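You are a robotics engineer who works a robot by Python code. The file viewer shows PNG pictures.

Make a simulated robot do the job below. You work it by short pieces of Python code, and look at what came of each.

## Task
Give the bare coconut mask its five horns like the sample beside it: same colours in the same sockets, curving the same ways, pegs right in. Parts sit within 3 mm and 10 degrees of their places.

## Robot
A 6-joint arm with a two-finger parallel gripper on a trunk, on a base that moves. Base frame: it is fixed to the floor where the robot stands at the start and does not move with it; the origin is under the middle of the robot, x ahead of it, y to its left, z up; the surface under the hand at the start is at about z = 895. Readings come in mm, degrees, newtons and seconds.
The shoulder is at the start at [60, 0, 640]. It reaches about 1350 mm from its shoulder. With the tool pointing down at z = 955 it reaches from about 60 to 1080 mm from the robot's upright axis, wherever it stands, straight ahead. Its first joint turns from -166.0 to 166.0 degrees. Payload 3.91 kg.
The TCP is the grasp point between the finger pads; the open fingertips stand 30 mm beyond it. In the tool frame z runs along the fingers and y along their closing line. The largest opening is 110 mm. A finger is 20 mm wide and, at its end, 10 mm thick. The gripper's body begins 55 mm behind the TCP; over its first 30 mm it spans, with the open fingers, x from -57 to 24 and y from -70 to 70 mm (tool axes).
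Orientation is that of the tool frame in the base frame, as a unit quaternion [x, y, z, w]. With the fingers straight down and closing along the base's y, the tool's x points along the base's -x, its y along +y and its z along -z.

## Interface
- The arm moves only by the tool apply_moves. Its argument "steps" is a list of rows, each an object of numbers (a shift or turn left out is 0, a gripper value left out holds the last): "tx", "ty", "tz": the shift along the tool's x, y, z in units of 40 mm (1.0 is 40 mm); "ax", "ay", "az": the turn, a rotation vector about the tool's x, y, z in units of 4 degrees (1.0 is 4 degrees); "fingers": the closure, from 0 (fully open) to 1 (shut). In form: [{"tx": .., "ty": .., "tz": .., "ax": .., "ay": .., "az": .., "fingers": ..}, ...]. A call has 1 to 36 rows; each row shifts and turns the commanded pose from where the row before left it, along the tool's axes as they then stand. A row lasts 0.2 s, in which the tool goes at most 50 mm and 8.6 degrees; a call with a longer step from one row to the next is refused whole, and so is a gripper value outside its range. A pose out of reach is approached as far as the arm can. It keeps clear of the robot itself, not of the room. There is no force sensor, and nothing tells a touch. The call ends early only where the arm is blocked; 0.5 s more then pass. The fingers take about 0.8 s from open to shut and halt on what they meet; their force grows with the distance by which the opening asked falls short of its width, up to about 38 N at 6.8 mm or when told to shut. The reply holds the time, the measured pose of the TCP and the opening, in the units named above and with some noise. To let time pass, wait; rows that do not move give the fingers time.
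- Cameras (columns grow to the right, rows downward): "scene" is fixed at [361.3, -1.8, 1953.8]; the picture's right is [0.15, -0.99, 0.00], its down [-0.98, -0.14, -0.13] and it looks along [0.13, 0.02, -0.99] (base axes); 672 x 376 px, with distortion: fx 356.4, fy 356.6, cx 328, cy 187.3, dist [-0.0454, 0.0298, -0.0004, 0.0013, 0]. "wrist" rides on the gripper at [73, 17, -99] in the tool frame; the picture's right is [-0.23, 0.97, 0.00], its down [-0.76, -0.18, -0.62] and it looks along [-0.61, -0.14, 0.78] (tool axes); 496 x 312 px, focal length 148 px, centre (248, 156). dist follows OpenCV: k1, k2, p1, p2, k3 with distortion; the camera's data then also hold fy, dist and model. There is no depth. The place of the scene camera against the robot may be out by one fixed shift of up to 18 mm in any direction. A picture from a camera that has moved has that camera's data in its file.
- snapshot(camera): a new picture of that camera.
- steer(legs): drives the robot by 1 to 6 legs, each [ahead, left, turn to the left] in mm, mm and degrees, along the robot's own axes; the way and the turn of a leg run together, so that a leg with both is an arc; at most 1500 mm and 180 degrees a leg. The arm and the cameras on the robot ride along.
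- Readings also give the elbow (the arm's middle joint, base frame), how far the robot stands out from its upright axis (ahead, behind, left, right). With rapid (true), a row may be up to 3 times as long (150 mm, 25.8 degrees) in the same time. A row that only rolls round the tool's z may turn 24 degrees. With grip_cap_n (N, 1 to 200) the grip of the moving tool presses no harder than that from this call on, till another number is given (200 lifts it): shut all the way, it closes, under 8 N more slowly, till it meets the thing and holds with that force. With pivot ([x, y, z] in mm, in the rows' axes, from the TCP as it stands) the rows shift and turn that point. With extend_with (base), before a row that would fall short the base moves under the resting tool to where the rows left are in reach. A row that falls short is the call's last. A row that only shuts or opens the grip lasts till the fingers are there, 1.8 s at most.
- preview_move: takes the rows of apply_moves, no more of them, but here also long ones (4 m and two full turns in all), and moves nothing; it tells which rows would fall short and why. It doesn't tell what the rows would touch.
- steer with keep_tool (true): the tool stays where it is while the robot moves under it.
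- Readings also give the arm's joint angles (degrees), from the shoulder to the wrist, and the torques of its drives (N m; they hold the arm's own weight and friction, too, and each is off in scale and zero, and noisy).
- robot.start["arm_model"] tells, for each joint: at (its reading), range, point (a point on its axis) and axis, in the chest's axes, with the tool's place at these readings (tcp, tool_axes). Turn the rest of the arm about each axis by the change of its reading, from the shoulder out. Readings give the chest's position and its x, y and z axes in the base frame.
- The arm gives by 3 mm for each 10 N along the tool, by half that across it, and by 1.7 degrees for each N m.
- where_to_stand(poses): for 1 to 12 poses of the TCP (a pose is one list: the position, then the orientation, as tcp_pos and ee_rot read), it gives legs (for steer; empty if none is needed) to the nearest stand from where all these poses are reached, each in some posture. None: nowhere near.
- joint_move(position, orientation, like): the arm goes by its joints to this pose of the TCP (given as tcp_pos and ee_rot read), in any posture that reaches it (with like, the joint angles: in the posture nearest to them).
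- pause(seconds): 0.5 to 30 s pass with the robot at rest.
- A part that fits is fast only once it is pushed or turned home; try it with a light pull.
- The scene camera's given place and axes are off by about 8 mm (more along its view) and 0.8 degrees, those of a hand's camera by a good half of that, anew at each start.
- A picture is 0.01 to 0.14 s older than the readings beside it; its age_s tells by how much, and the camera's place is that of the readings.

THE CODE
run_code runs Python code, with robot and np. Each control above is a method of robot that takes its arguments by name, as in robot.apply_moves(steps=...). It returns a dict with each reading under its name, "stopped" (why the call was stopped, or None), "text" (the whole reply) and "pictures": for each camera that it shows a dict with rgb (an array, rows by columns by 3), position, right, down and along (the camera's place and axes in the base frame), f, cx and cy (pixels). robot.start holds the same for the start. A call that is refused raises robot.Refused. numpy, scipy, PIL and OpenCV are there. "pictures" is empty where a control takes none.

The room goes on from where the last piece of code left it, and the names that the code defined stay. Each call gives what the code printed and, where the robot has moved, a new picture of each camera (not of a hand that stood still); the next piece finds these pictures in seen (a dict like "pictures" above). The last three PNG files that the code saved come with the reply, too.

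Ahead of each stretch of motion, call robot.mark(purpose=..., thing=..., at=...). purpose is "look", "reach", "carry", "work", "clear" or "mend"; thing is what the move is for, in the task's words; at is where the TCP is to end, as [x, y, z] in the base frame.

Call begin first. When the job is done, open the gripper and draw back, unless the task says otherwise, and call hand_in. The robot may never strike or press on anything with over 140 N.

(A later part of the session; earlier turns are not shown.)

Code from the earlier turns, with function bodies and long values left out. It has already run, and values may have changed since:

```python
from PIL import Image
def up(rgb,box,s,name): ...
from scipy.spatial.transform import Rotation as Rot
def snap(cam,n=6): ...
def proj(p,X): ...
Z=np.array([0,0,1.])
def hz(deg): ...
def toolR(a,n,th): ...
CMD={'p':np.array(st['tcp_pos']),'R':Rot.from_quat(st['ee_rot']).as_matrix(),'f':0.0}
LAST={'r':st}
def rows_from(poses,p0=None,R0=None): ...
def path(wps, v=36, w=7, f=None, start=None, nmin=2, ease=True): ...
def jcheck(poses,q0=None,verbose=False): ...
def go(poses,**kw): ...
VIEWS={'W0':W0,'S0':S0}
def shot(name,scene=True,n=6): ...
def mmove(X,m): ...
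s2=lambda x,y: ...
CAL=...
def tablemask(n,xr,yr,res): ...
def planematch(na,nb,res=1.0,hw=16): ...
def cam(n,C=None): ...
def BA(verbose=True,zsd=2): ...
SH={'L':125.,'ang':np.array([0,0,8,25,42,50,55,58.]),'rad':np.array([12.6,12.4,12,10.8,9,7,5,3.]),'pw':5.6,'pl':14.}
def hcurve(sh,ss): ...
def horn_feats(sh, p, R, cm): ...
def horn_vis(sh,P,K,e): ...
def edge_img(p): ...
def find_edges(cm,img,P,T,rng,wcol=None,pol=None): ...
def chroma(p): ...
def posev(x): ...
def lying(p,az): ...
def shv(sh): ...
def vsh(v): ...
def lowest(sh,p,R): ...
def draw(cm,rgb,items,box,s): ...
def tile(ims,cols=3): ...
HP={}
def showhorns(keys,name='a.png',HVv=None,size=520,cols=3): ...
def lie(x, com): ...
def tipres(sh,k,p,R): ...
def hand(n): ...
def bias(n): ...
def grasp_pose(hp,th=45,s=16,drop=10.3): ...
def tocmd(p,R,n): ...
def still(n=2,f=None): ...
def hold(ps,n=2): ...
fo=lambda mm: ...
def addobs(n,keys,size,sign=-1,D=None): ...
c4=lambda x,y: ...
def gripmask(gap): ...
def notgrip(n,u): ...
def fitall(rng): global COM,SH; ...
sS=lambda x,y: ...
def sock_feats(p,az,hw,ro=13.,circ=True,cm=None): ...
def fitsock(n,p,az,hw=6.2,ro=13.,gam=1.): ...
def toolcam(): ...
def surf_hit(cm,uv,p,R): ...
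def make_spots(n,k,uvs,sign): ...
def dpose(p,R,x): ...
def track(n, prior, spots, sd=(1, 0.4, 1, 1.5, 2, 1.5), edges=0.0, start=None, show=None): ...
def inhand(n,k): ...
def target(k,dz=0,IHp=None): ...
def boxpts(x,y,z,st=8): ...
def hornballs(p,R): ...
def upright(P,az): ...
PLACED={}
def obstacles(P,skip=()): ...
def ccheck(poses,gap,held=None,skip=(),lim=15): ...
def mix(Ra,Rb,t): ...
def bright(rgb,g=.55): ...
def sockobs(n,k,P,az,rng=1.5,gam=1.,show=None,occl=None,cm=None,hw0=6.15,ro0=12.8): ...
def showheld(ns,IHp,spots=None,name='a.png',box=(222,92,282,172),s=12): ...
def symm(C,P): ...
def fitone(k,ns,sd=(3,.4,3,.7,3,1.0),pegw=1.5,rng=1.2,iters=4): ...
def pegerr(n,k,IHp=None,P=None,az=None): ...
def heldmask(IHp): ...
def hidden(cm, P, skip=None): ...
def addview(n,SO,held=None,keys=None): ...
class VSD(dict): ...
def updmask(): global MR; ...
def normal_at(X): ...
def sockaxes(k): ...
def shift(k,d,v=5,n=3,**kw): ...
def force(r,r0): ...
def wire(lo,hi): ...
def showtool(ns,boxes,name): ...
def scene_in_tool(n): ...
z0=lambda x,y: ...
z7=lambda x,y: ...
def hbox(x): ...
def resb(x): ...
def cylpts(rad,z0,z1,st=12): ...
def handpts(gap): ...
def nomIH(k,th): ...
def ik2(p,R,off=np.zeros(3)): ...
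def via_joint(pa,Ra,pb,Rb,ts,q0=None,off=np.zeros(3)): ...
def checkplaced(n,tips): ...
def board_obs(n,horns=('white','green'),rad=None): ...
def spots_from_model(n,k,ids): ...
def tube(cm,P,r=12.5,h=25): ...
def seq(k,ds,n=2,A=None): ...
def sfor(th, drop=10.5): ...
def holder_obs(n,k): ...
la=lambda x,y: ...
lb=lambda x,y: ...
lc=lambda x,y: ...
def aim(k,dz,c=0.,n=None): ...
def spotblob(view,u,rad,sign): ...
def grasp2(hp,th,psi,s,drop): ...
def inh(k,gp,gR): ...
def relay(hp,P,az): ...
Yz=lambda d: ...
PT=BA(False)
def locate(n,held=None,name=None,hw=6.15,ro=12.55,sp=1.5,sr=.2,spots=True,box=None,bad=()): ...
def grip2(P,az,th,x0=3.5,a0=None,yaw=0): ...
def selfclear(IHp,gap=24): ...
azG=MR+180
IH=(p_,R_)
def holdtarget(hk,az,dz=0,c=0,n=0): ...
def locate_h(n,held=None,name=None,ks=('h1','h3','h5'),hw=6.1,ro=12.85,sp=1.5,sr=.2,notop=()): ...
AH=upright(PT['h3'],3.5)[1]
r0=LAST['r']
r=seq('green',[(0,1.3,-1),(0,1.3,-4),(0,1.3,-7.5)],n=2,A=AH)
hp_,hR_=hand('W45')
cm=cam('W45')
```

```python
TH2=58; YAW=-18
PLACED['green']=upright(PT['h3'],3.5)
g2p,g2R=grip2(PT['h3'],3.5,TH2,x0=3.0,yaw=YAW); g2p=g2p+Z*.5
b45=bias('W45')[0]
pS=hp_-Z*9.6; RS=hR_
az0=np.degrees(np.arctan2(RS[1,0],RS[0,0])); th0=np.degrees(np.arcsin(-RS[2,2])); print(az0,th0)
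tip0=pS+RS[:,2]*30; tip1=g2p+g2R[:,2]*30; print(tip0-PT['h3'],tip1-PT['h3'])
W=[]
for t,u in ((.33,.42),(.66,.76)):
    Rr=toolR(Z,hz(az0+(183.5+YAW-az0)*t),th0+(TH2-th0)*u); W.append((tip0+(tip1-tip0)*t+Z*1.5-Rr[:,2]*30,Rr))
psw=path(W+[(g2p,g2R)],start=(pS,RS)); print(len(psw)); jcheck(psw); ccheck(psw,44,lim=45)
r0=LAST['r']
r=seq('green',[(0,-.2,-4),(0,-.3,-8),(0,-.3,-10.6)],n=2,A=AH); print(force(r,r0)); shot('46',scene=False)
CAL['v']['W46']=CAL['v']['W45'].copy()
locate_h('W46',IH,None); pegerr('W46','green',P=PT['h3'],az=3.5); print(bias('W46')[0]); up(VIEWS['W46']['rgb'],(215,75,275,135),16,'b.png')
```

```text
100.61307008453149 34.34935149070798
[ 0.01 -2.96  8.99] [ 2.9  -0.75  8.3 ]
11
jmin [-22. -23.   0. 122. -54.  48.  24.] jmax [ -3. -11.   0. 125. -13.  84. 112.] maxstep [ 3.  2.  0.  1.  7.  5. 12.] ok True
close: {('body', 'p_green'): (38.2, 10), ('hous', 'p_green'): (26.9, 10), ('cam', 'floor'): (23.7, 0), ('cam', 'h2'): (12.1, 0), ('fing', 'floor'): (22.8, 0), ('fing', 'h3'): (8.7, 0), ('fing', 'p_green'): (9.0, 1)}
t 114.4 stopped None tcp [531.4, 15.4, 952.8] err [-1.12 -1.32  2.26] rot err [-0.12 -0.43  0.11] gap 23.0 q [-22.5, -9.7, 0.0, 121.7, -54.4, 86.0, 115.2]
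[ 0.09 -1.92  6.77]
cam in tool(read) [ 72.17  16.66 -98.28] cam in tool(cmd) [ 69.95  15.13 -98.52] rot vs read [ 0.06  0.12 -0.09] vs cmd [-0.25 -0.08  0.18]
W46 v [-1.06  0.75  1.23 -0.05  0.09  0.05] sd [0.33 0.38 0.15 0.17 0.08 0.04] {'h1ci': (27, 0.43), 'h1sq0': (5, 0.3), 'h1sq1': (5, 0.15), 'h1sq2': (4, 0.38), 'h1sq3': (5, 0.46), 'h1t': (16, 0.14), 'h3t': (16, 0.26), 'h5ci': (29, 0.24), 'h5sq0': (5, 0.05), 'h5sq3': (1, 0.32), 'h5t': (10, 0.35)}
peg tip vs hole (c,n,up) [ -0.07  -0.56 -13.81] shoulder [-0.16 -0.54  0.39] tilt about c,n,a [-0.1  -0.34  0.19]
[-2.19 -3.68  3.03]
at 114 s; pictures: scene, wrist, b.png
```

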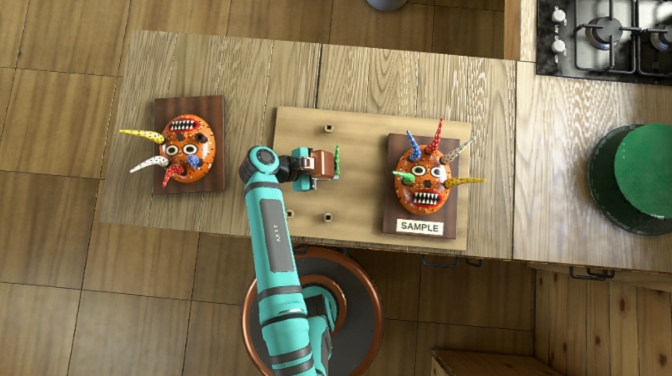

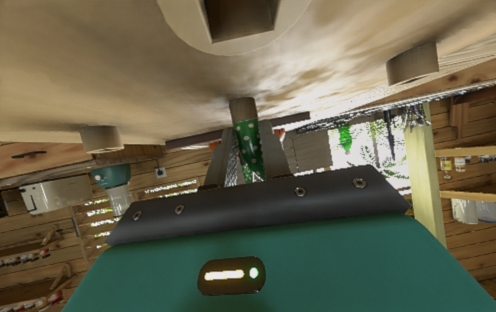

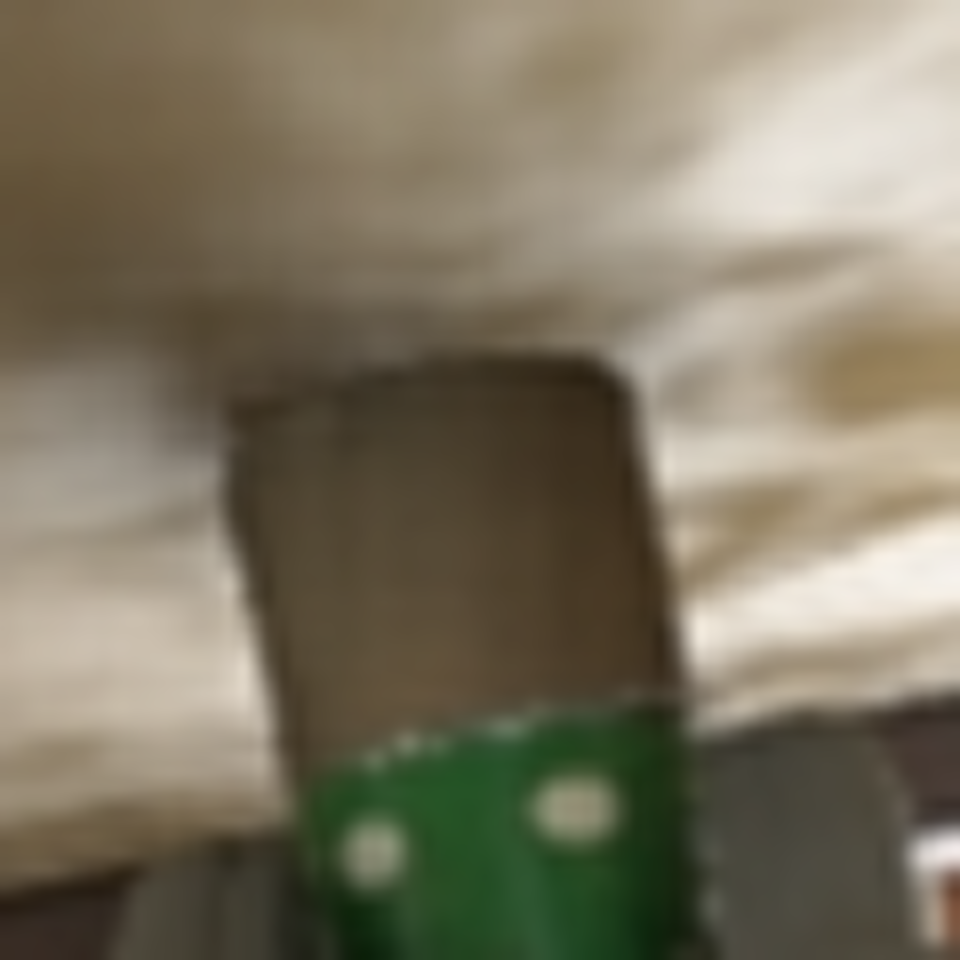

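```python
p0=CMD['p']+Z*1.5; R0=CMD['R']; bb=np.array([-1.8,-3.,1.2])
Wc=[(p-bb,R) for p,R in W]+[(g2p-bb,g2R)]
psw=path(Wc,start=(p0,R0)); 
pv=robot.preview_move(steps=rows_from([(p0,R0,None)]+psw)); print(pv['text'][:200])
if 'every row' in pv['text']:
    robot.mark(purpose='clear',thing='green horn',at=[float(v) for v in p0])
    go([(p0,R0,fo(42)),(p0,R0,fo(42))])
    robot.mark(purpose='reach',thing='green horn',at=[float(v) for v in Wc[-1][0]])
    go(hold(psw,3)); shot('47'); up(VIEWS['W47']['rgb'],(170,50,330,200),7,'a.png')
```

```text
every row is in reach
t 115.0 stopped None tcp [531.4, 15.7, 952.4] err [-1.12 -1.02  0.36] rot err [-0.13 -0.28  0.03] gap 42.1 q [-22.5, -9.7, 0.0, 121.7, -54.4, 86.0, 115.2]
t 117.9 stopped None tcp [523.6, -1.7, 960.0] err [-1.02  0.    0.26] rot err [ 0.1  -0.32 -0.16] gap 42.1 q [-3.9, -22.8, 0.0, 125.0, -13.1, 47.5, 24.8]
cam in tool(read) [ 72.62  15.88 -98.68] cam in tool(cmd) [ 73.73  15.8  -99.09] rot vs read [ 0.   -0.08 -0.13] vs cmd [-0.06 -0.37  0.1 ]
at 118 s; pictures: scene, wrist, a.png
```

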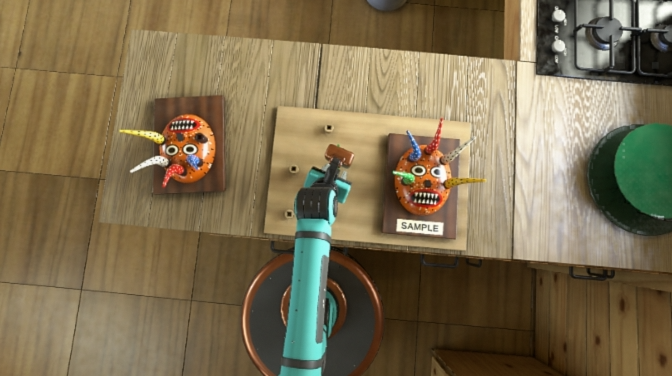

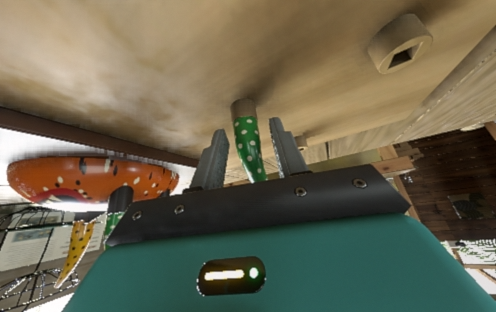

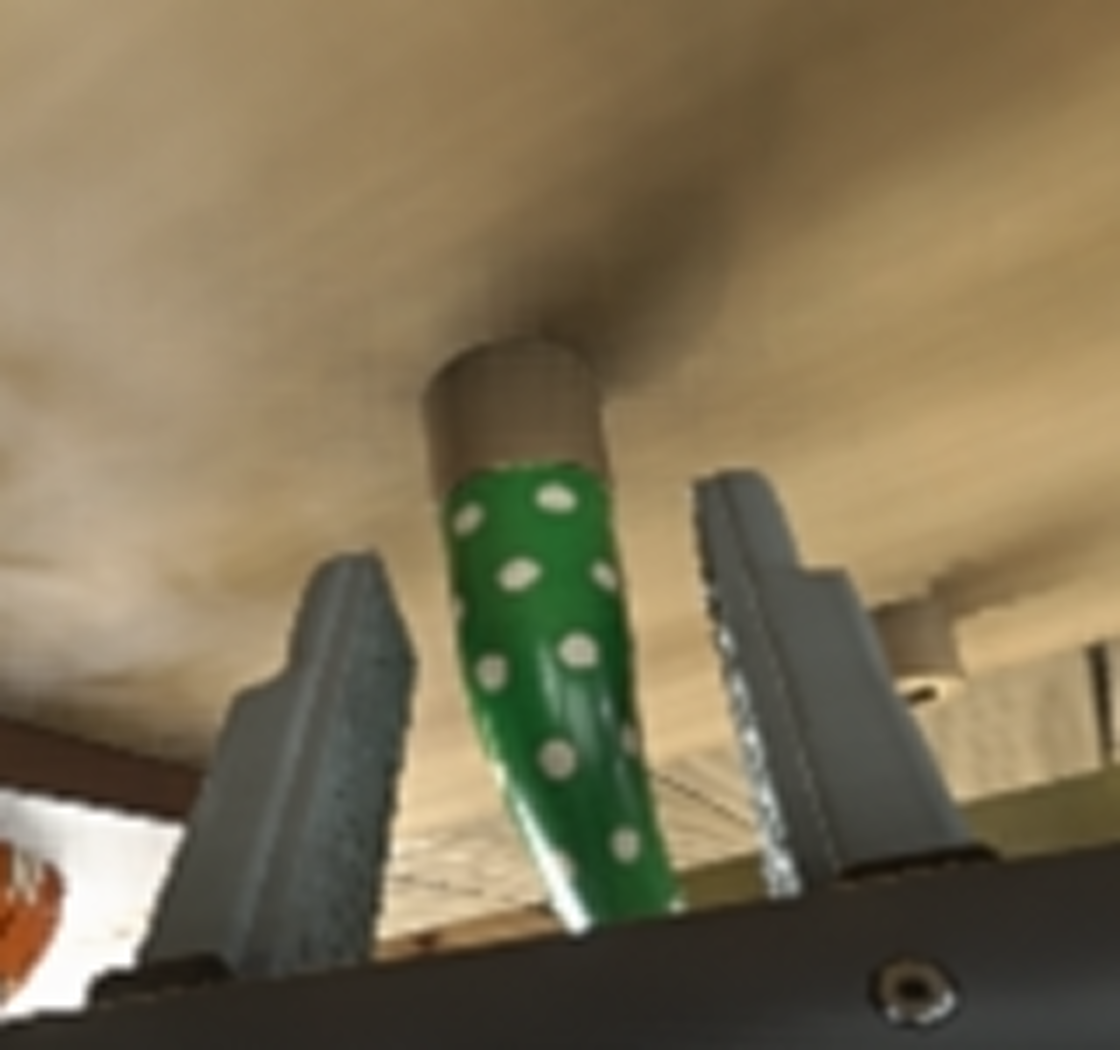

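```python
p,R=upright(PT['h3'],3.5); HP['green']=np.r_[p,Rot.from_matrix(R).as_rotvec()]
locate_h('W47',None,'a.png',ks=('h2','h3'),notop=('h3',)); print(bias('W47')[0],np.degrees(Rot.from_matrix(bias('W47')[1]).as_rotvec()))
x=fitone('green',['W47'],sd=(.4,.4,.3,1.5,1.5,2))
hp_,hR_=hand('W47'); print('hand - plan in tool axes',g2R.T@(hp_-g2p), hp_-g2p)
print('nominal in hand',inhand('W47','green'))
cm=cam('W47'); P,T,K,Pl,e=horn_feats(SH,p,R,cm); v=horn_vis(SH,Pl,K,e)&~np.char.startswith(K,'p')
P2=horn_feats(SH,*posev(x),cm)[0]
Image.fromarray(draw(cm,cm['rgb'],[(proj(cm,P[v]),(255,0,255)),(proj(cm,P2[v]),(0,255,255))],(215,92,290,190),11)).save('b.png')
```

```text
W47 v [-0.74  0.6  -0.17 -0.07 -0.2   0.01] sd [0.47 0.49 0.31 0.18 0.17 0.19] {'h2ci': (28, 0.22), 'h2sq0': (5, 0.22), 'h2sq1': (5, 0.12), 'h2sq2': (5, 0.2), 'h2sq3': (5, 0.21), 'h2t': (16, 0.29), 'h3t': (16, 0.11)}
[-1.14 -2.25  1.  ] [-0.06 -0.4  -0.25]
green change [ 0.31 -0.22 -0.23  0.92  1.73  0.01] sd [0.31 0.19 0.22 0.57 1.04 1.5 ] 20.793682409872968 52
hand - plan in tool axes [-0.28  0.89  0.4 ] [ 0.66  0.75 -0.2 ]
nominal in hand (array([ 7.46, -0.86, 34.99]), array([[-0.8 ,  0.26, -0.54],
       [ 0.31,  0.95,  0.  ],
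       [ 0.51, -0.17, -0.84]]))
at 118 s; pictures: a.png, b.png
```

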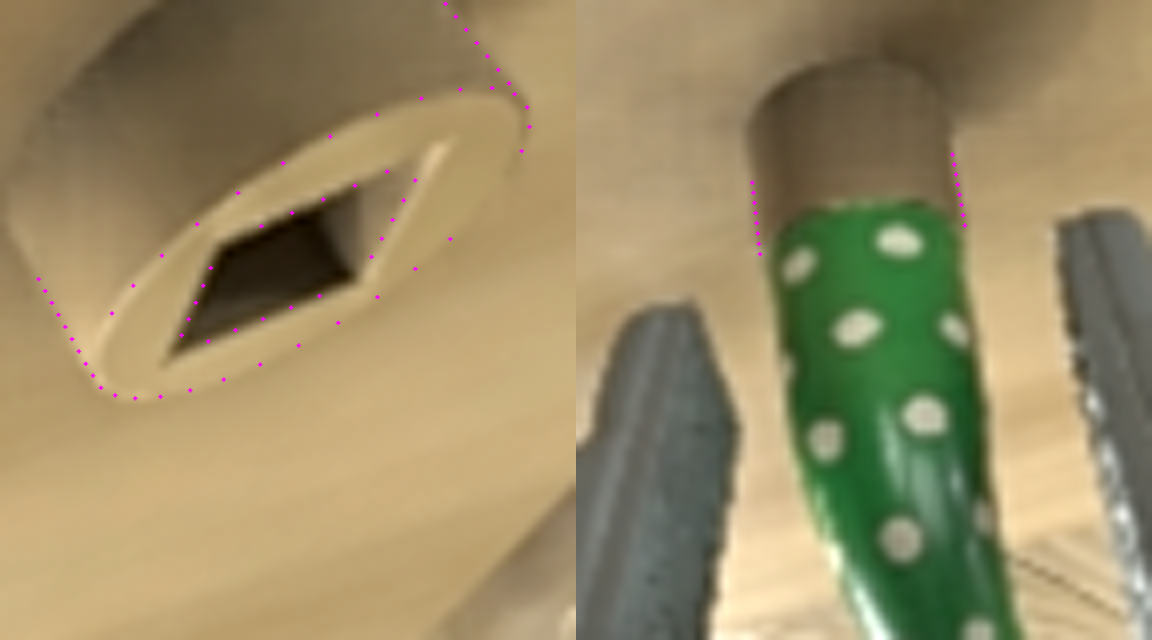

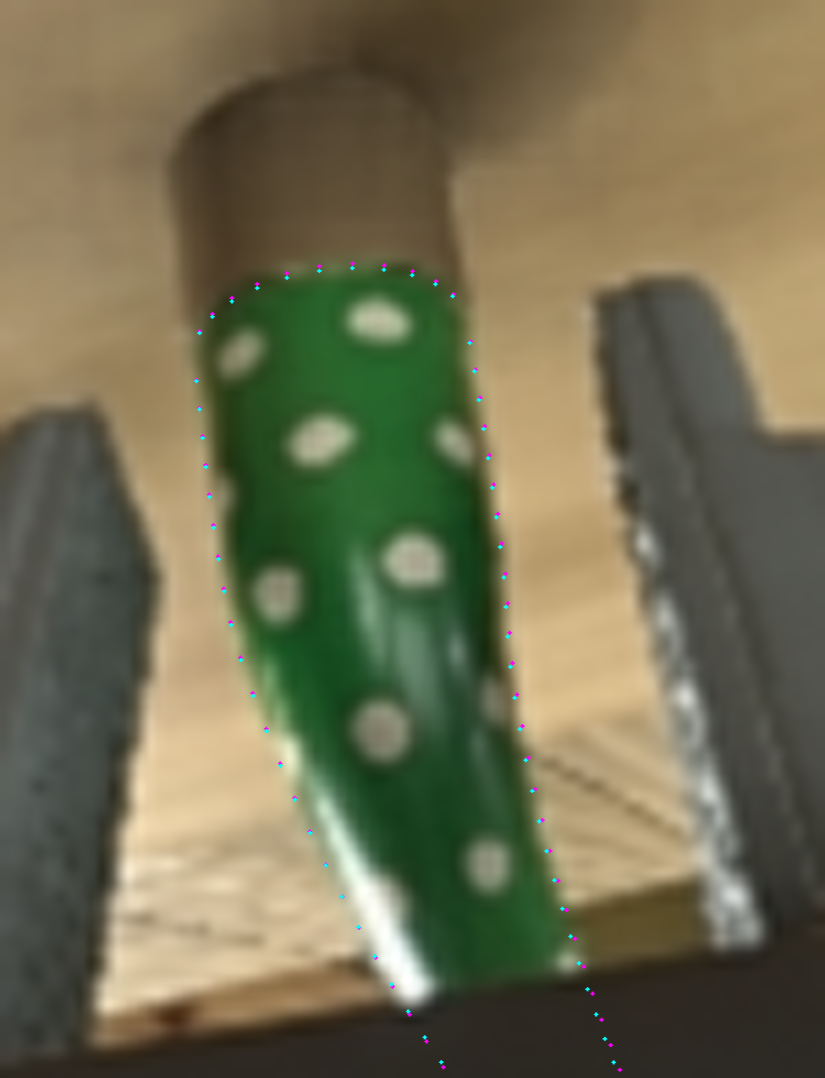

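```python
cm=cam('W47'); p,R=upright(PT['h3'],3.5)
Um=np.array([[379,322],[321,439],[414,560],[279,594],[381,731],[488,864],[240,354]])/11+[215,92]
Ub=np.array([spotblob(VIEWS['W47'],u,3.4,1) for u in Um]); print((Ub-Um).round(2))
SPOT=(np.array([surf_hit(cm,u,p,R) for u in Um]),1); print(SPOT[0].round(1))
IH=inhand('W47','green')
cp=CMD['p']+CMD['R']@np.array([0,-1.2,0]); r0=LAST['r']
robot.mark(purpose='reach',thing='green horn',at=[float(v) for v in cp])
r=go([(cp,CMD['R'],fo(34)),(cp,CMD['R'],1.0),(cp,CMD['R'],1.0)]); print(force(r,r0)); shot('48',scene=False)
CAL['v']['W48']=CAL['v']['W47'].copy(); locate_h('W48',None,None,ks=('h2','h3'),notop=('h3',))
ih=inhand('W48','green'); print(ih)
p_,R_,x_=track('W48',ih,SPOT,sd=(.4,.6,.3,1.5,1.5,2)); showheld(['W48'],(p_,R_),SPOT[0])
```

```text
[[-0.02 -0.09]
 [ 0.1   0.13]
 [-0.05  0.14]
 [-0.12  0.12]
 [ 0.29 -0.16]
 [ 0.18  0.11]
 [ 0.12 -0.03]]
[[ -8.7   8.9   5.7]
 [-11.8   3.7  15.9]
 [ -7.9   8.4  26.9]
 [-11.2  -2.1  27.4]
 [ -7.    3.   39.5]
 [  1.7   6.5  49.7]
 [-12.1  -2.6   5.6]]
t 118.8 stopped None tcp [524.0, -4.2, 961.1] err [-0.32 -1.33  1.36] rot err [ 0.1  -0.32 -0.16] gap 22.9 q [-3.6, -22.9, 0.0, 125.0, -12.9, 47.5, 24.4]
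[-0.53  0.31 -0.16]
cam in tool(read) [ 73.68  16.45 -98.05] cam in tool(cmd) [ 73.35  15.26 -98.85] rot vs read [-0.13  0.12 -0.13] vs cmd [-0.2  -0.16  0.09]
W48 v [-1.05  0.47 -0.57 -0.06 -0.18  0.01] sd [0.48 0.49 0.32 0.18 0.18 0.18] {'h2ci': (29, 0.24), 'h2sq0': (5, 0.18), 'h2sq1': (5, 0.19), 'h2sq2': (5, 0.22), 'h2sq3': (5, 0.26), 'h2t': (16, 0.29), 'h3t': (14, 0.11)}
(array([ 6.95,  0.73, 34.69]), array([[-0.8 ,  0.27, -0.53],
       [ 0.31,  0.95,  0.  ],
       [ 0.51, -0.16, -0.85]]))
W48 change [-0.04 -0.26  0.   -0.06 -0.29 -0.11] sd [0.25 0.25 0.21 0.33 0.55 0.9 ] spot res [ 0.23  0.01  0.02 -0.23  0.88 -0.03 -0.4   0.19 -0.04  0.08  0.01 -0.14 -0.02  0.01]
at 119 s; pictures: scene, wrist, a.png
```

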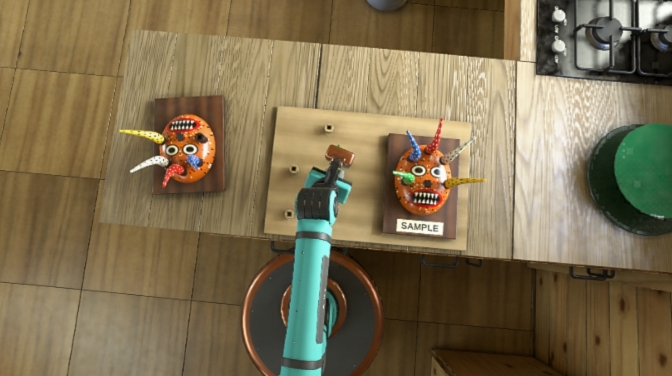

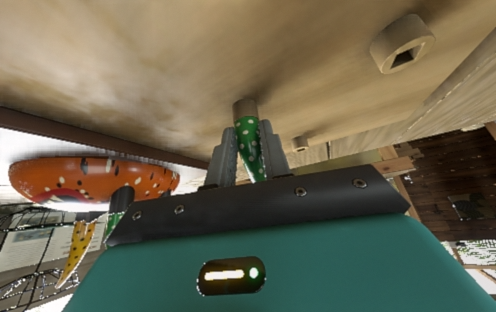

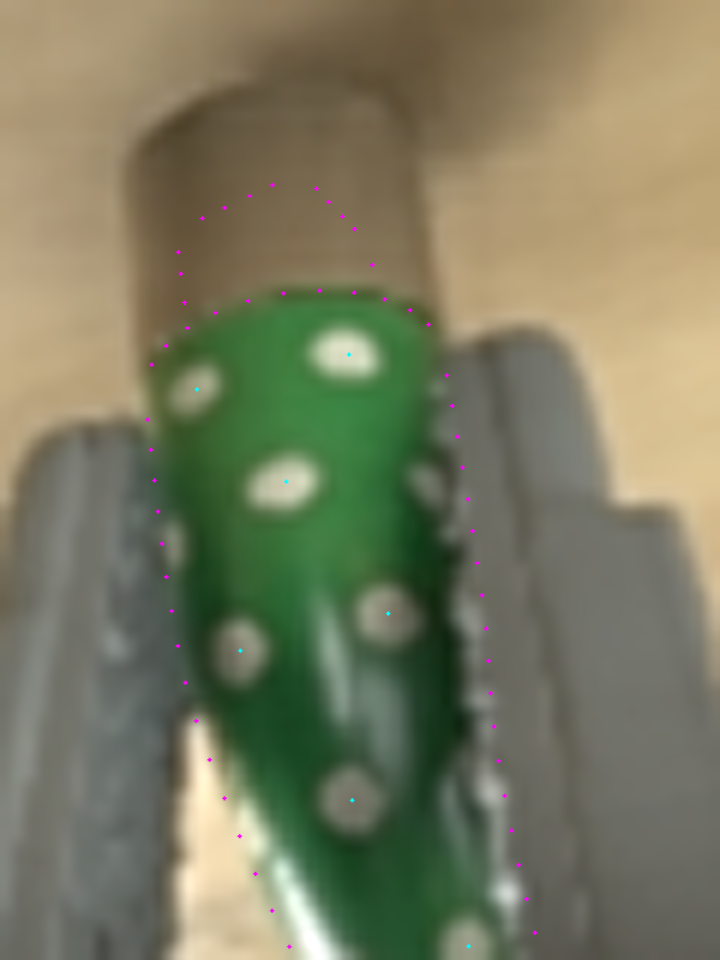

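```python
IH=(p_,R_); IH48=IH
del PLACED['green']
def hornway(P,az):
    p,R=upright(np.array(P,float),az); Rt=R@IH[1].T; return p-Rt@IH[0],Rt
bb=np.array([-1.,-2.,1.])
tp,tR=target('green',14.2+17); tp=tp-bb
R0=CMD['R'].copy(); pA=CMD['p']+Z*24
w1=hornway([548,75,985],3.5-30); w2=hornway([572,205,1008],3.5-68); w3=hornway([575,320,1015],azG)
lift=[(CMD['p']+Z*d,R0,None) for d in (3,10)]
ps=lift+path([(pA,R0),w1,w2,w3,(tp,tR)],start=(CMD['p']+Z*10,R0))
print(len(ps),tp); Q=jcheck(ps); ccheck(ps[3:],23,held=IH,skip=('l_green',),lim=45)
print(np.array([p for p,_,_ in ps]).round())
```

```text
19 [ 570.39  392.84 1040.88]
jmin [-44. -23.   0.  82. -32.  48.  24.] jmax [ -4.  12.   0. 125. -13. 110. 138.] maxstep [ 5.  3.  0.  4.  6.  5. 13.] ok True
close: {('fing', 'h3'): (44.4, 0), ('horn', 'h3'): (27.5, 0), ('body', 'p_blue'): (39.8, 11), ('horn', 's_green'): (14.7, 15), ('fing', 's_green'): (32.5, 15), ('fing', 'p_blue'): (35.1, 15), ('horn', 'mask'): (24.3, 15), ('cam', 'p_yellow'): (40.7, 15), ('fing', 'mask'): (42.1, 15), ('fing', 'nose'): (37.4, 15), ('horn', 'nose'): (32.7, 15), ('horn', 'p_blue'): (44.6, 15)}
[[ 524.   -3.  963.]
 [ 524.   -3.  970.]
 [ 524.   -3.  987.]
 [ 527.   17. 1003.]
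 [ 531.   37. 1009.]
 [ 534.   56. 1012.]
 [ 537.   74. 1016.]
 [ 540.   91. 1020.]
 [ 545.  109. 1024.]
 [ 550.  129. 1028.]
 [ 557.  152. 1033.]
 [ 564.  178. 1037.]
 [ 569.  208. 1040.]
 [ 572.  241. 1043.]
 [ 574.  275. 1046.]
 [ 576.  309. 1048.]
 [ 576.  343. 1048.]
 [ 573.  376. 1044.]
 [ 570.  393. 1041.]]
at 119 s; pictures: none, as the robot has not moved
```

```python
lift=[(CMD['p']+Z*d,R0,None) for d in (3,10,19,29)]
ps=lift+path([w1,w2,w3,(tp,tR)],start=(CMD['p']+Z*29,R0))
print(len(ps)); Q=jcheck(ps); ccheck(ps[3:],23,held=IH,skip=('l_green',),lim=45)
pv=robot.preview_move(steps=rows_from(ps)); print(pv['text'][:200])
if 'every row' in pv['text']:
    robot.mark(purpose='carry',thing='green horn',at=[float(v) for v in tp])
    go(hold(ps,3)); shot('49'); up(VIEWS['W49']['rgb'],(150,20,350,190),6,'a.png')
```

```text
20
jmin [-44. -23.   0.  82. -32.  48.  23.] jmax [ -4.  12.   0. 125. -12. 110. 138.] maxstep [ 5.  3.  0.  4.  6.  5. 13.] ok True
close: {('fing', 'h3'): (30.5, 0), ('horn', 'floor'): (34.6, 0), ('horn', 'h3'): (12.6, 0), ('body', 'p_blue'): (40.8, 12), ('horn', 's_green'): (14.7, 16), ('fing', 's_green'): (32.5, 16), ('fing', 'p_blue'): (35.1, 16), ('horn', 'mask'): (24.3, 16), ('cam', 'p_yellow'): (40.7, 16), ('fing', 'mask'): (42.1, 16), ('fing', 'nose'): (37.4, 16), ('horn', 'nose'): (32.7, 16), ('horn', 'p_blue'): (44.6, 16)}
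every row is in reach
t 124.0 stopped None tcp [568.1, 392.2, 1041.3] err [-2.29 -0.64  0.42] rot err [ 0.06 -0.2   0.05] gap 22.9 q [-43.9, 11.8, 0.0, 82.1, -21.1, 110.0, 137.8]
cam in tool(read) [ 71.43  16.65 -98.46] cam in tool(cmd) [ 70.28  14.21 -98.49] rot vs read [ 0.15  0.02 -0.02] vs cmd [-0.04  0.1   0.04]
at 124 s; pictures: scene, wrist, a.png
```

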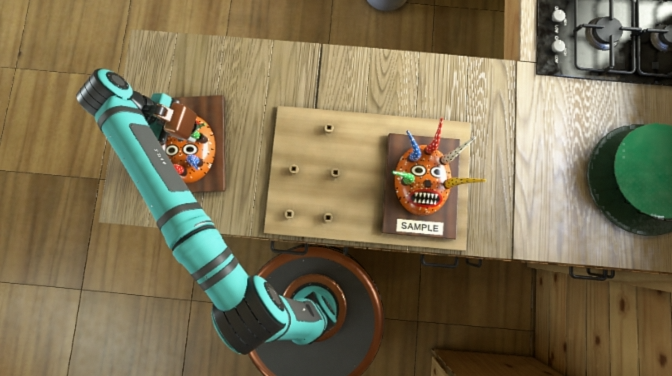

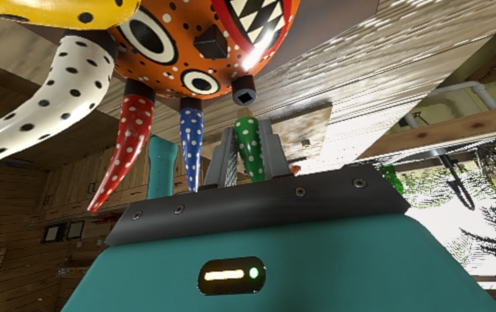

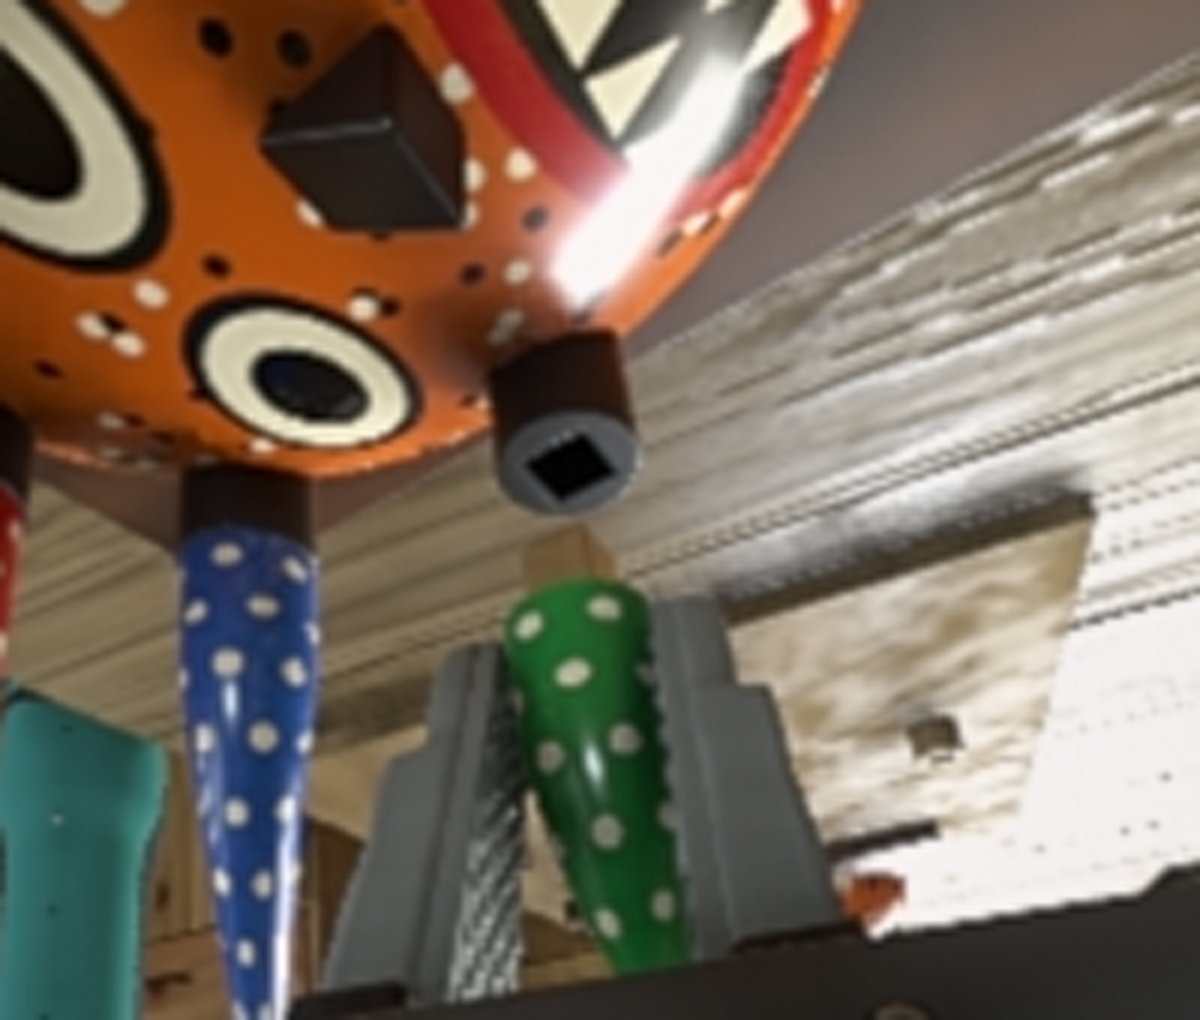

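```python
p_,R_,x_=track('W49',IH48,SPOT,sd=(.3,.4,.3,1.5,1.5,1.5)); IH=(p_,R_)
showheld(['W48','W49'],IH,SPOT[0],'b.png')
SO=locate('W49',IH,'a.png',box=(60,0,300,150),bad=('sp7',)); pegerr('W49','green'); print(bias('W49')[0])
```

```text
W49 change [-0.1  -0.04 -0.1   0.39 -0.06  0.28] sd [0.22 0.23 0.19 0.34 0.56 0.86] spot res [ 0.22  0.12  0.02 -0.18  0.25 -0.09 -0.28  0.1  -0.25  0.05  0.01 -0.07 -0.03  0.02]
W49 v [-0.41 -0.18  0.62  0.    0.07 -0.08] sd [0.43 0.46 0.3  0.16 0.12 0.13] {'twhite': (6, 0.29), 'tred': (12, 0.21), 'tblue': (12, 0.31), 'green': (47, 0.14), 'tgreen': (12, 0.26)} {'sp5': [0.02, -0.3], 'sp8': [-0.08, -0.19], 'sp9': [-0.08, -0.14], 'sp10': [-0.2, 0.3], 'sp2': [0.05, 0.14], 'sp6': [-0.28, 0.12], 'sp4': [-0.39, -0.79]}
peg tip vs hole (c,n,up) [-0.06 -2.37 16.25] shoulder [-0.05 -2.47 30.45] tilt about c,n,a [0.42 0.03 0.36]
[-3.41 -2.58  0.37]
at 124 s; pictures: b.png, a.png
```

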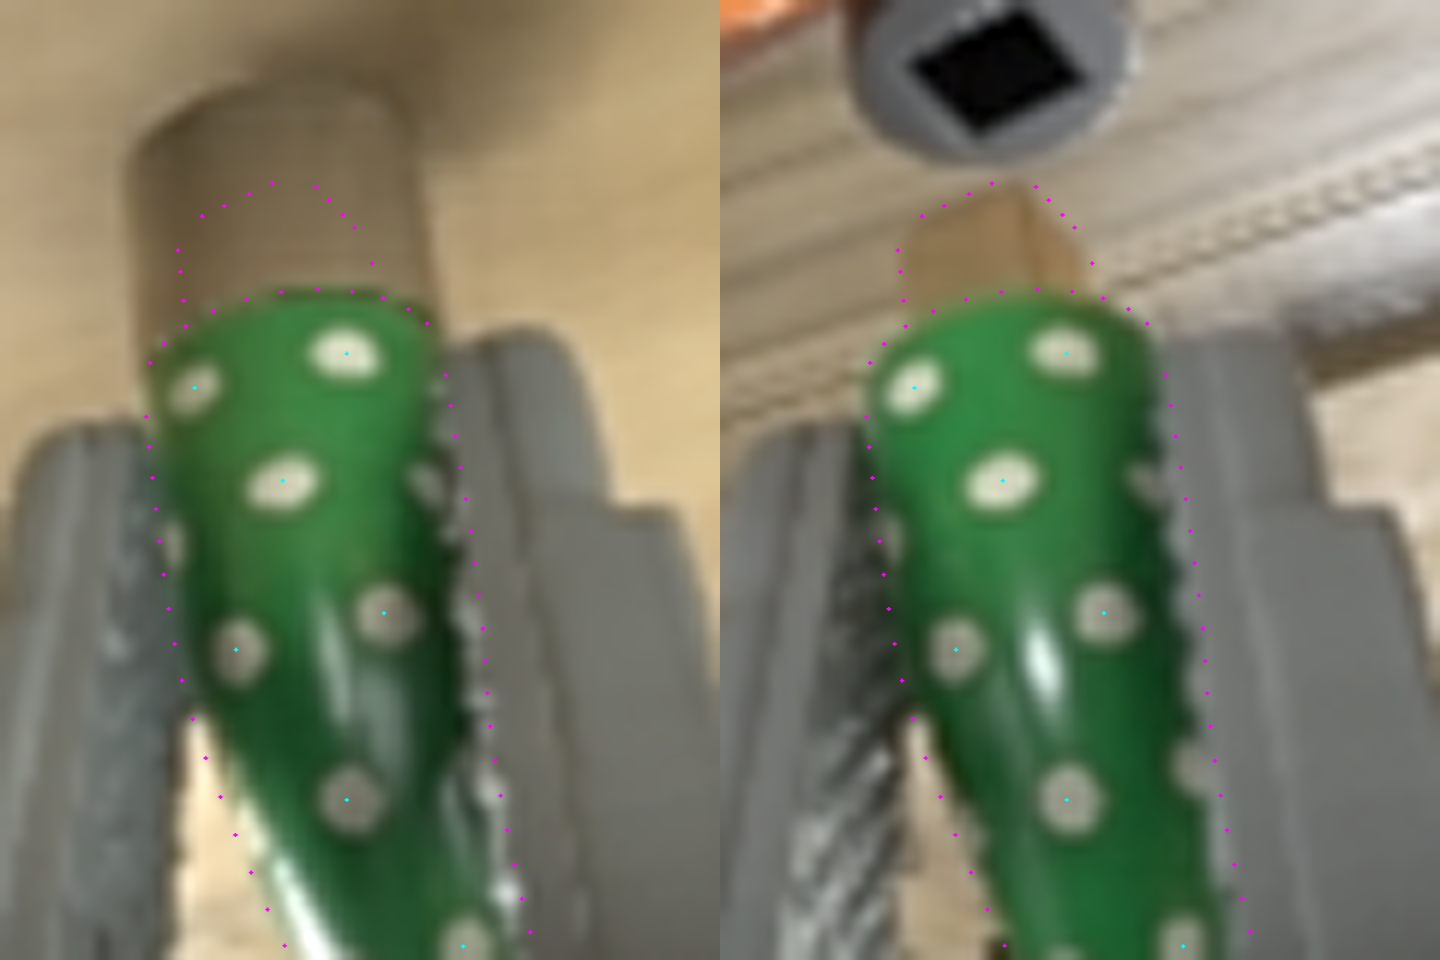

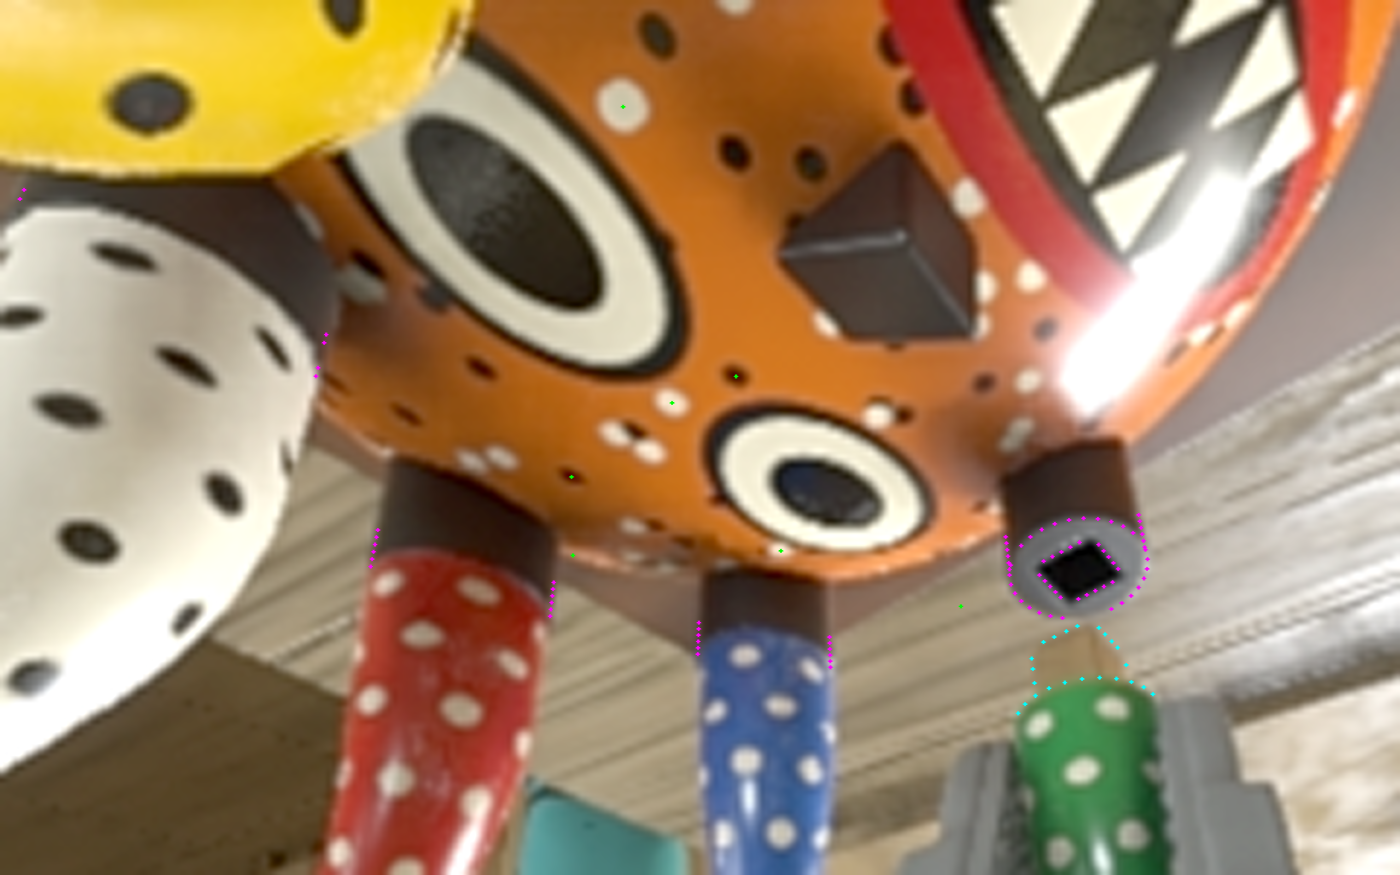

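```python
BAD=('sp7','sp4','sp6','sp1','sp3')
SO=locate('W49',IH,None,bad=BAD); pegerr('W49','green')
robot.mark(purpose='carry',thing='green horn',at=[float(v) for v in target('green',0)[0]])
r0=LAST['r']
r=seq('green',[(0,1.6,-4),(0,2.4,-10),(0,2.4,-14.5)],n=3); print(force(r,r0)); shot('50',scene=False)
SO=locate('W50',IH,'a.png',box=(190,50,300,135),bad=BAD); pegerr('W50','green'); print(bias('W50')[0]); up(VIEWS['W50']['rgb'],(215,75,275,135),16,'b.png')
```

```text
W49 v [-0.58 -0.18  0.62 -0.    0.11 -0.01] sd [0.44 0.48 0.32 0.17 0.13 0.14] {'twhite': (5, 0.31), 'tred': (12, 0.22), 'tblue': (12, 0.33), 'green': (47, 0.15), 'tgreen': (12, 0.26)} {'sp5': [-0.01, -0.24], 'sp8': [-0.1, -0.14], 'sp9': [-0.1, -0.11], 'sp10': [-0.22, 0.33], 'sp2': [0.03, 0.17]}
peg tip vs hole (c,n,up) [-0.07 -2.39 16.25] shoulder [-0.07 -2.51 30.45] tilt about c,n,a [ 0.49 -0.01  0.37]
t 125.3 stopped None tcp [570.5, 390.8, 1027.5] err [-2.25 -2.51  1.12] rot err [ 0.08 -0.22 -0.03] gap 22.9 q [-43.7, 12.0, 0.0, 83.3, -21.0, 108.7, 138.2]
[1.38 0.58 0.04]
cam in tool(read) [ 73.43  16.19 -99.05] cam in tool(cmd) [ 70.28  14.14 -98.73] rot vs read [ 0.01  0.04 -0.11] vs cmd [-0.16  0.14  0.02]
W50 v [ 0.07  0.44  0.55 -0.02  0.07 -0.01] sd [0.42 0.48 0.33 0.18 0.13 0.15] {'twhite': (5, 0.29), 'tred': (12, 0.39), 'tblue': (12, 0.16), 'green': (25, 0.32), 'tgreen': (12, 0.22)} {'sp5': [0.07, -0.29], 'sp8': [-0.08, -0.14], 'sp9': [-0.07, -0.1], 'sp10': [-0.07, 0.47], 'sp2': [-0.09, 0.32]}
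peg tip vs hole (c,n,up) [0.23 0.62 2.54] shoulder [ 0.23  0.48 16.74] tilt about c,n,a [ 0.57 -0.    0.41]
[-2.91 -2.74  1.17]
at 125 s; pictures: scene, wrist, a.png, b.png
```

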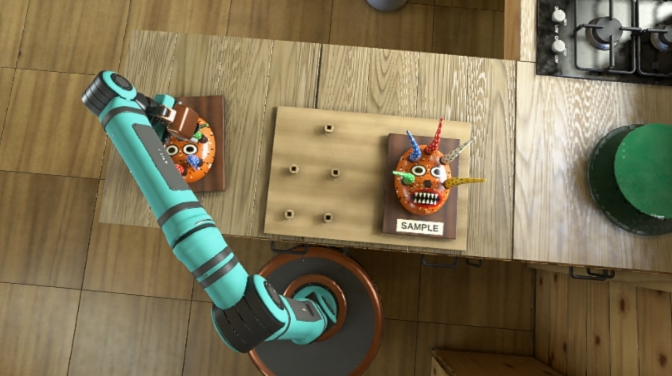

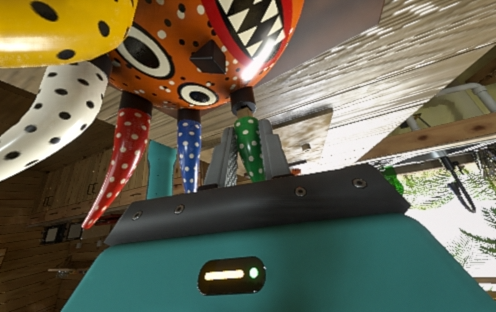

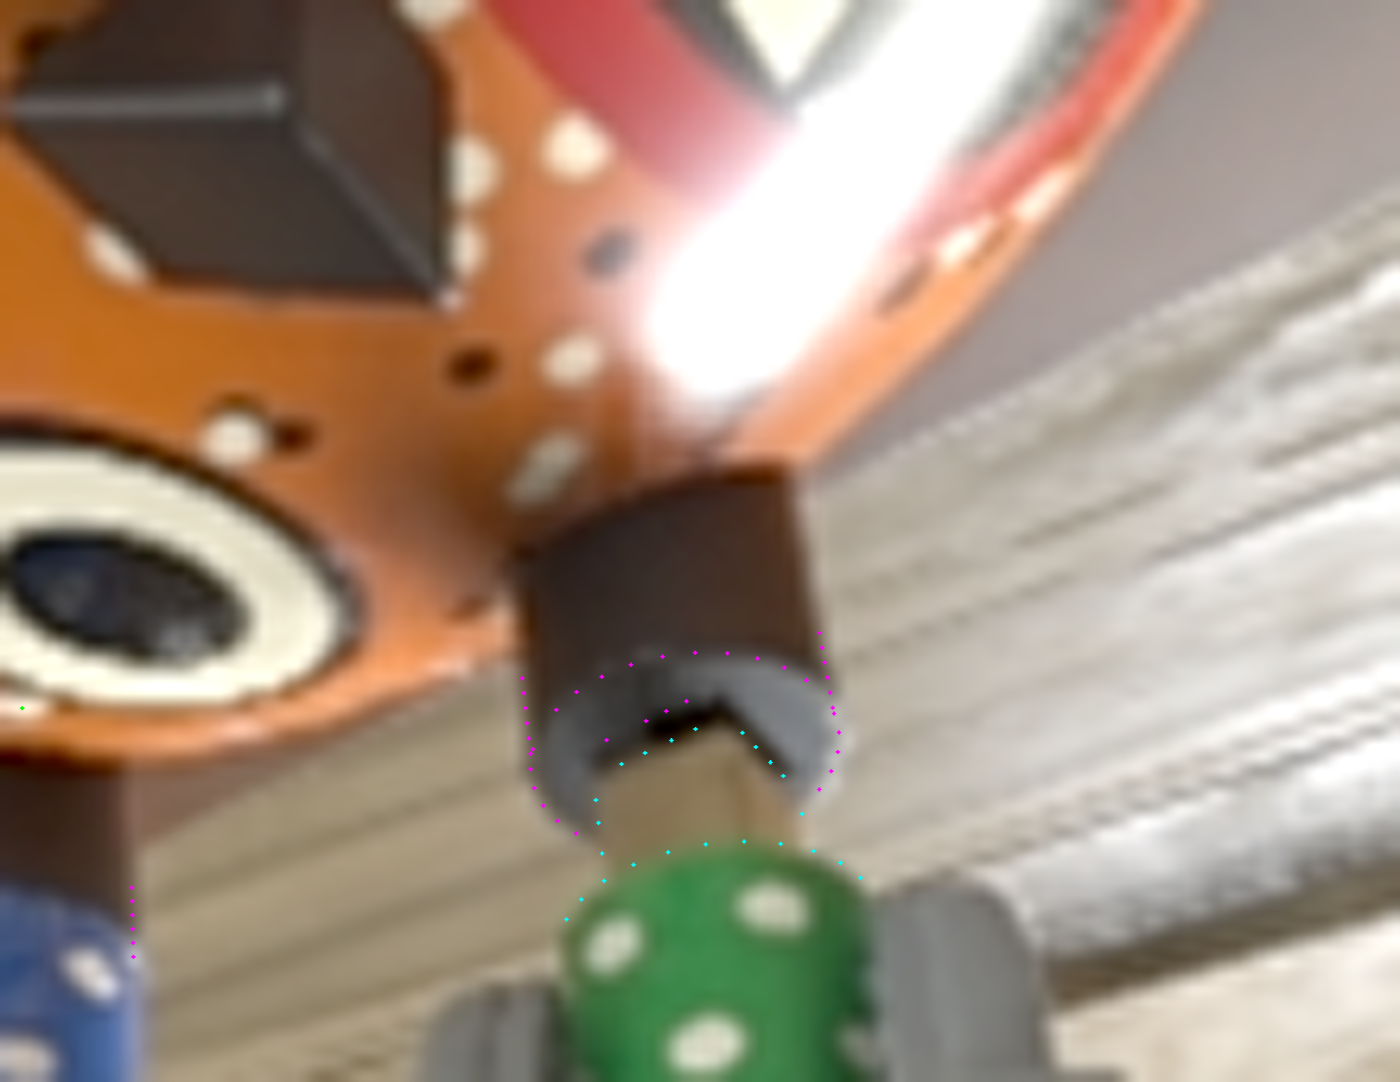

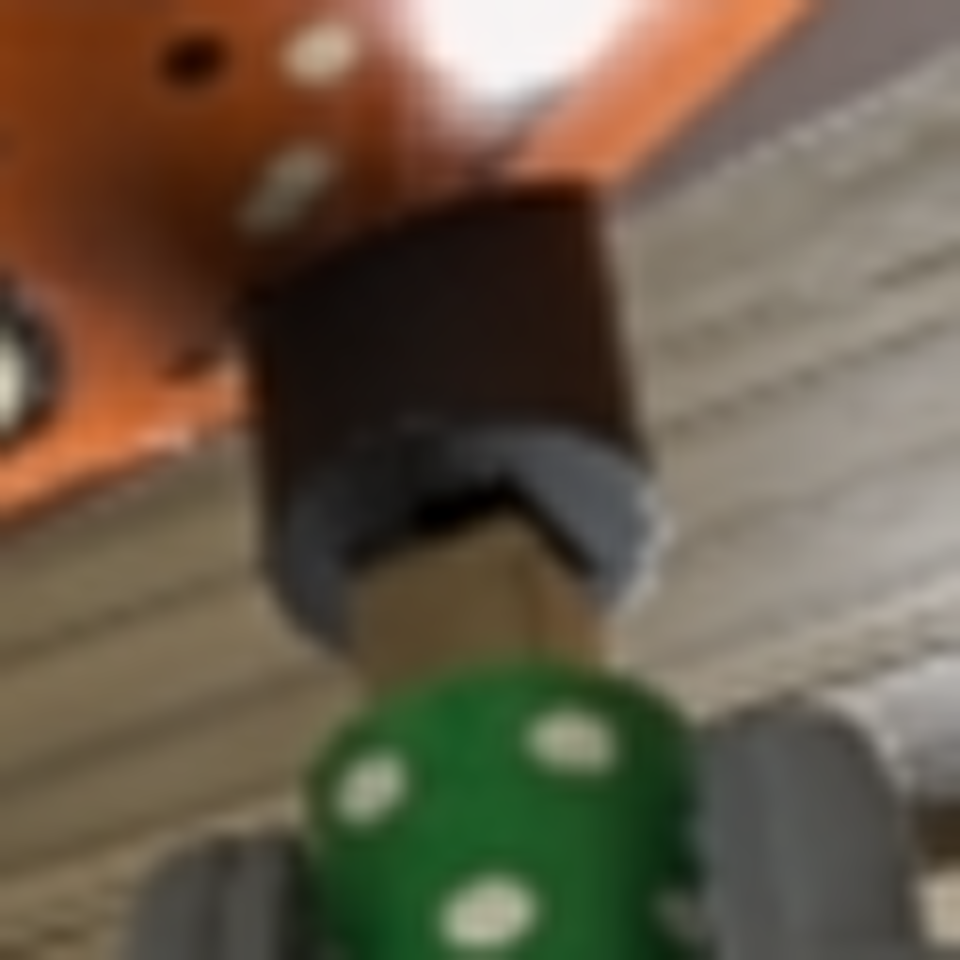

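```python
r0=LAST['r']
r=seq('green',[(-.1,-.6,-1),(-.1,-.6,-4),(-.1,-.6,-7)],n=2); print(force(r,r0)); shot('51',scene=False)
SO=locate('W51',IH,None,bad=BAD); pegerr('W51','green'); print(bias('W51')[0]); up(VIEWS['W51']['rgb'],(215,75,275,135),16,'b.png')
x_=track('W51',IH,SPOT,sd=(.3,.4,.3,1.5,1.5,1.5))[2]
```

```text
t 126.6 stopped None tcp [571.0, 391.3, 1020.6] err [-1.14 -1.99  1.22] rot err [ 0.08 -0.18  0.13] gap 22.9 q [-43.8, 12.1, 0.0, 84.0, -20.9, 108.1, 138.4]
[-0.45  0.8   0.96]
cam in tool(read) [ 74.54  17.51 -97.99] cam in tool(cmd) [ 71.94  16.23 -98.1 ] rot vs read [ 0.15 -0.11  0.09] vs cmd [-0.06 -0.01  0.07]
W51 v [-1.14  1.87  0.97 -0.07  0.09 -0.05] sd [0.41 0.49 0.34 0.18 0.13 0.17] {'twhite': (4, 0.21), 'tred': (11, 0.42), 'tblue': (11, 0.09), 'green': (9, 0.2), 'tgreen': (12, 0.13)} {'sp5': [0.15, -0.21], 'sp8': [-0.1, -0.16], 'sp9': [-0.08, -0.04], 'sp10': [-0.1, 0.68], 'sp2': [-0.18, 0.32]}
peg tip vs hole (c,n,up) [ 0.07  0.34 -4.35] shoulder [0.03 0.24 9.85] tilt about c,n,a [ 0.41 -0.16  0.34]
[-2.49 -2.47  1.23]
W51 change [-0.06  0.05 -0.07  0.13  0.25 -0.04] sd [0.22 0.23 0.2  0.34 0.56 0.85] spot res [ 0.22  0.09  0.03 -0.19  0.28 -0.09 -0.25  0.09 -0.2   0.06  0.02 -0.09 -0.04  0.02]
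at 127 s; pictures: scene, wrist, b.png
```

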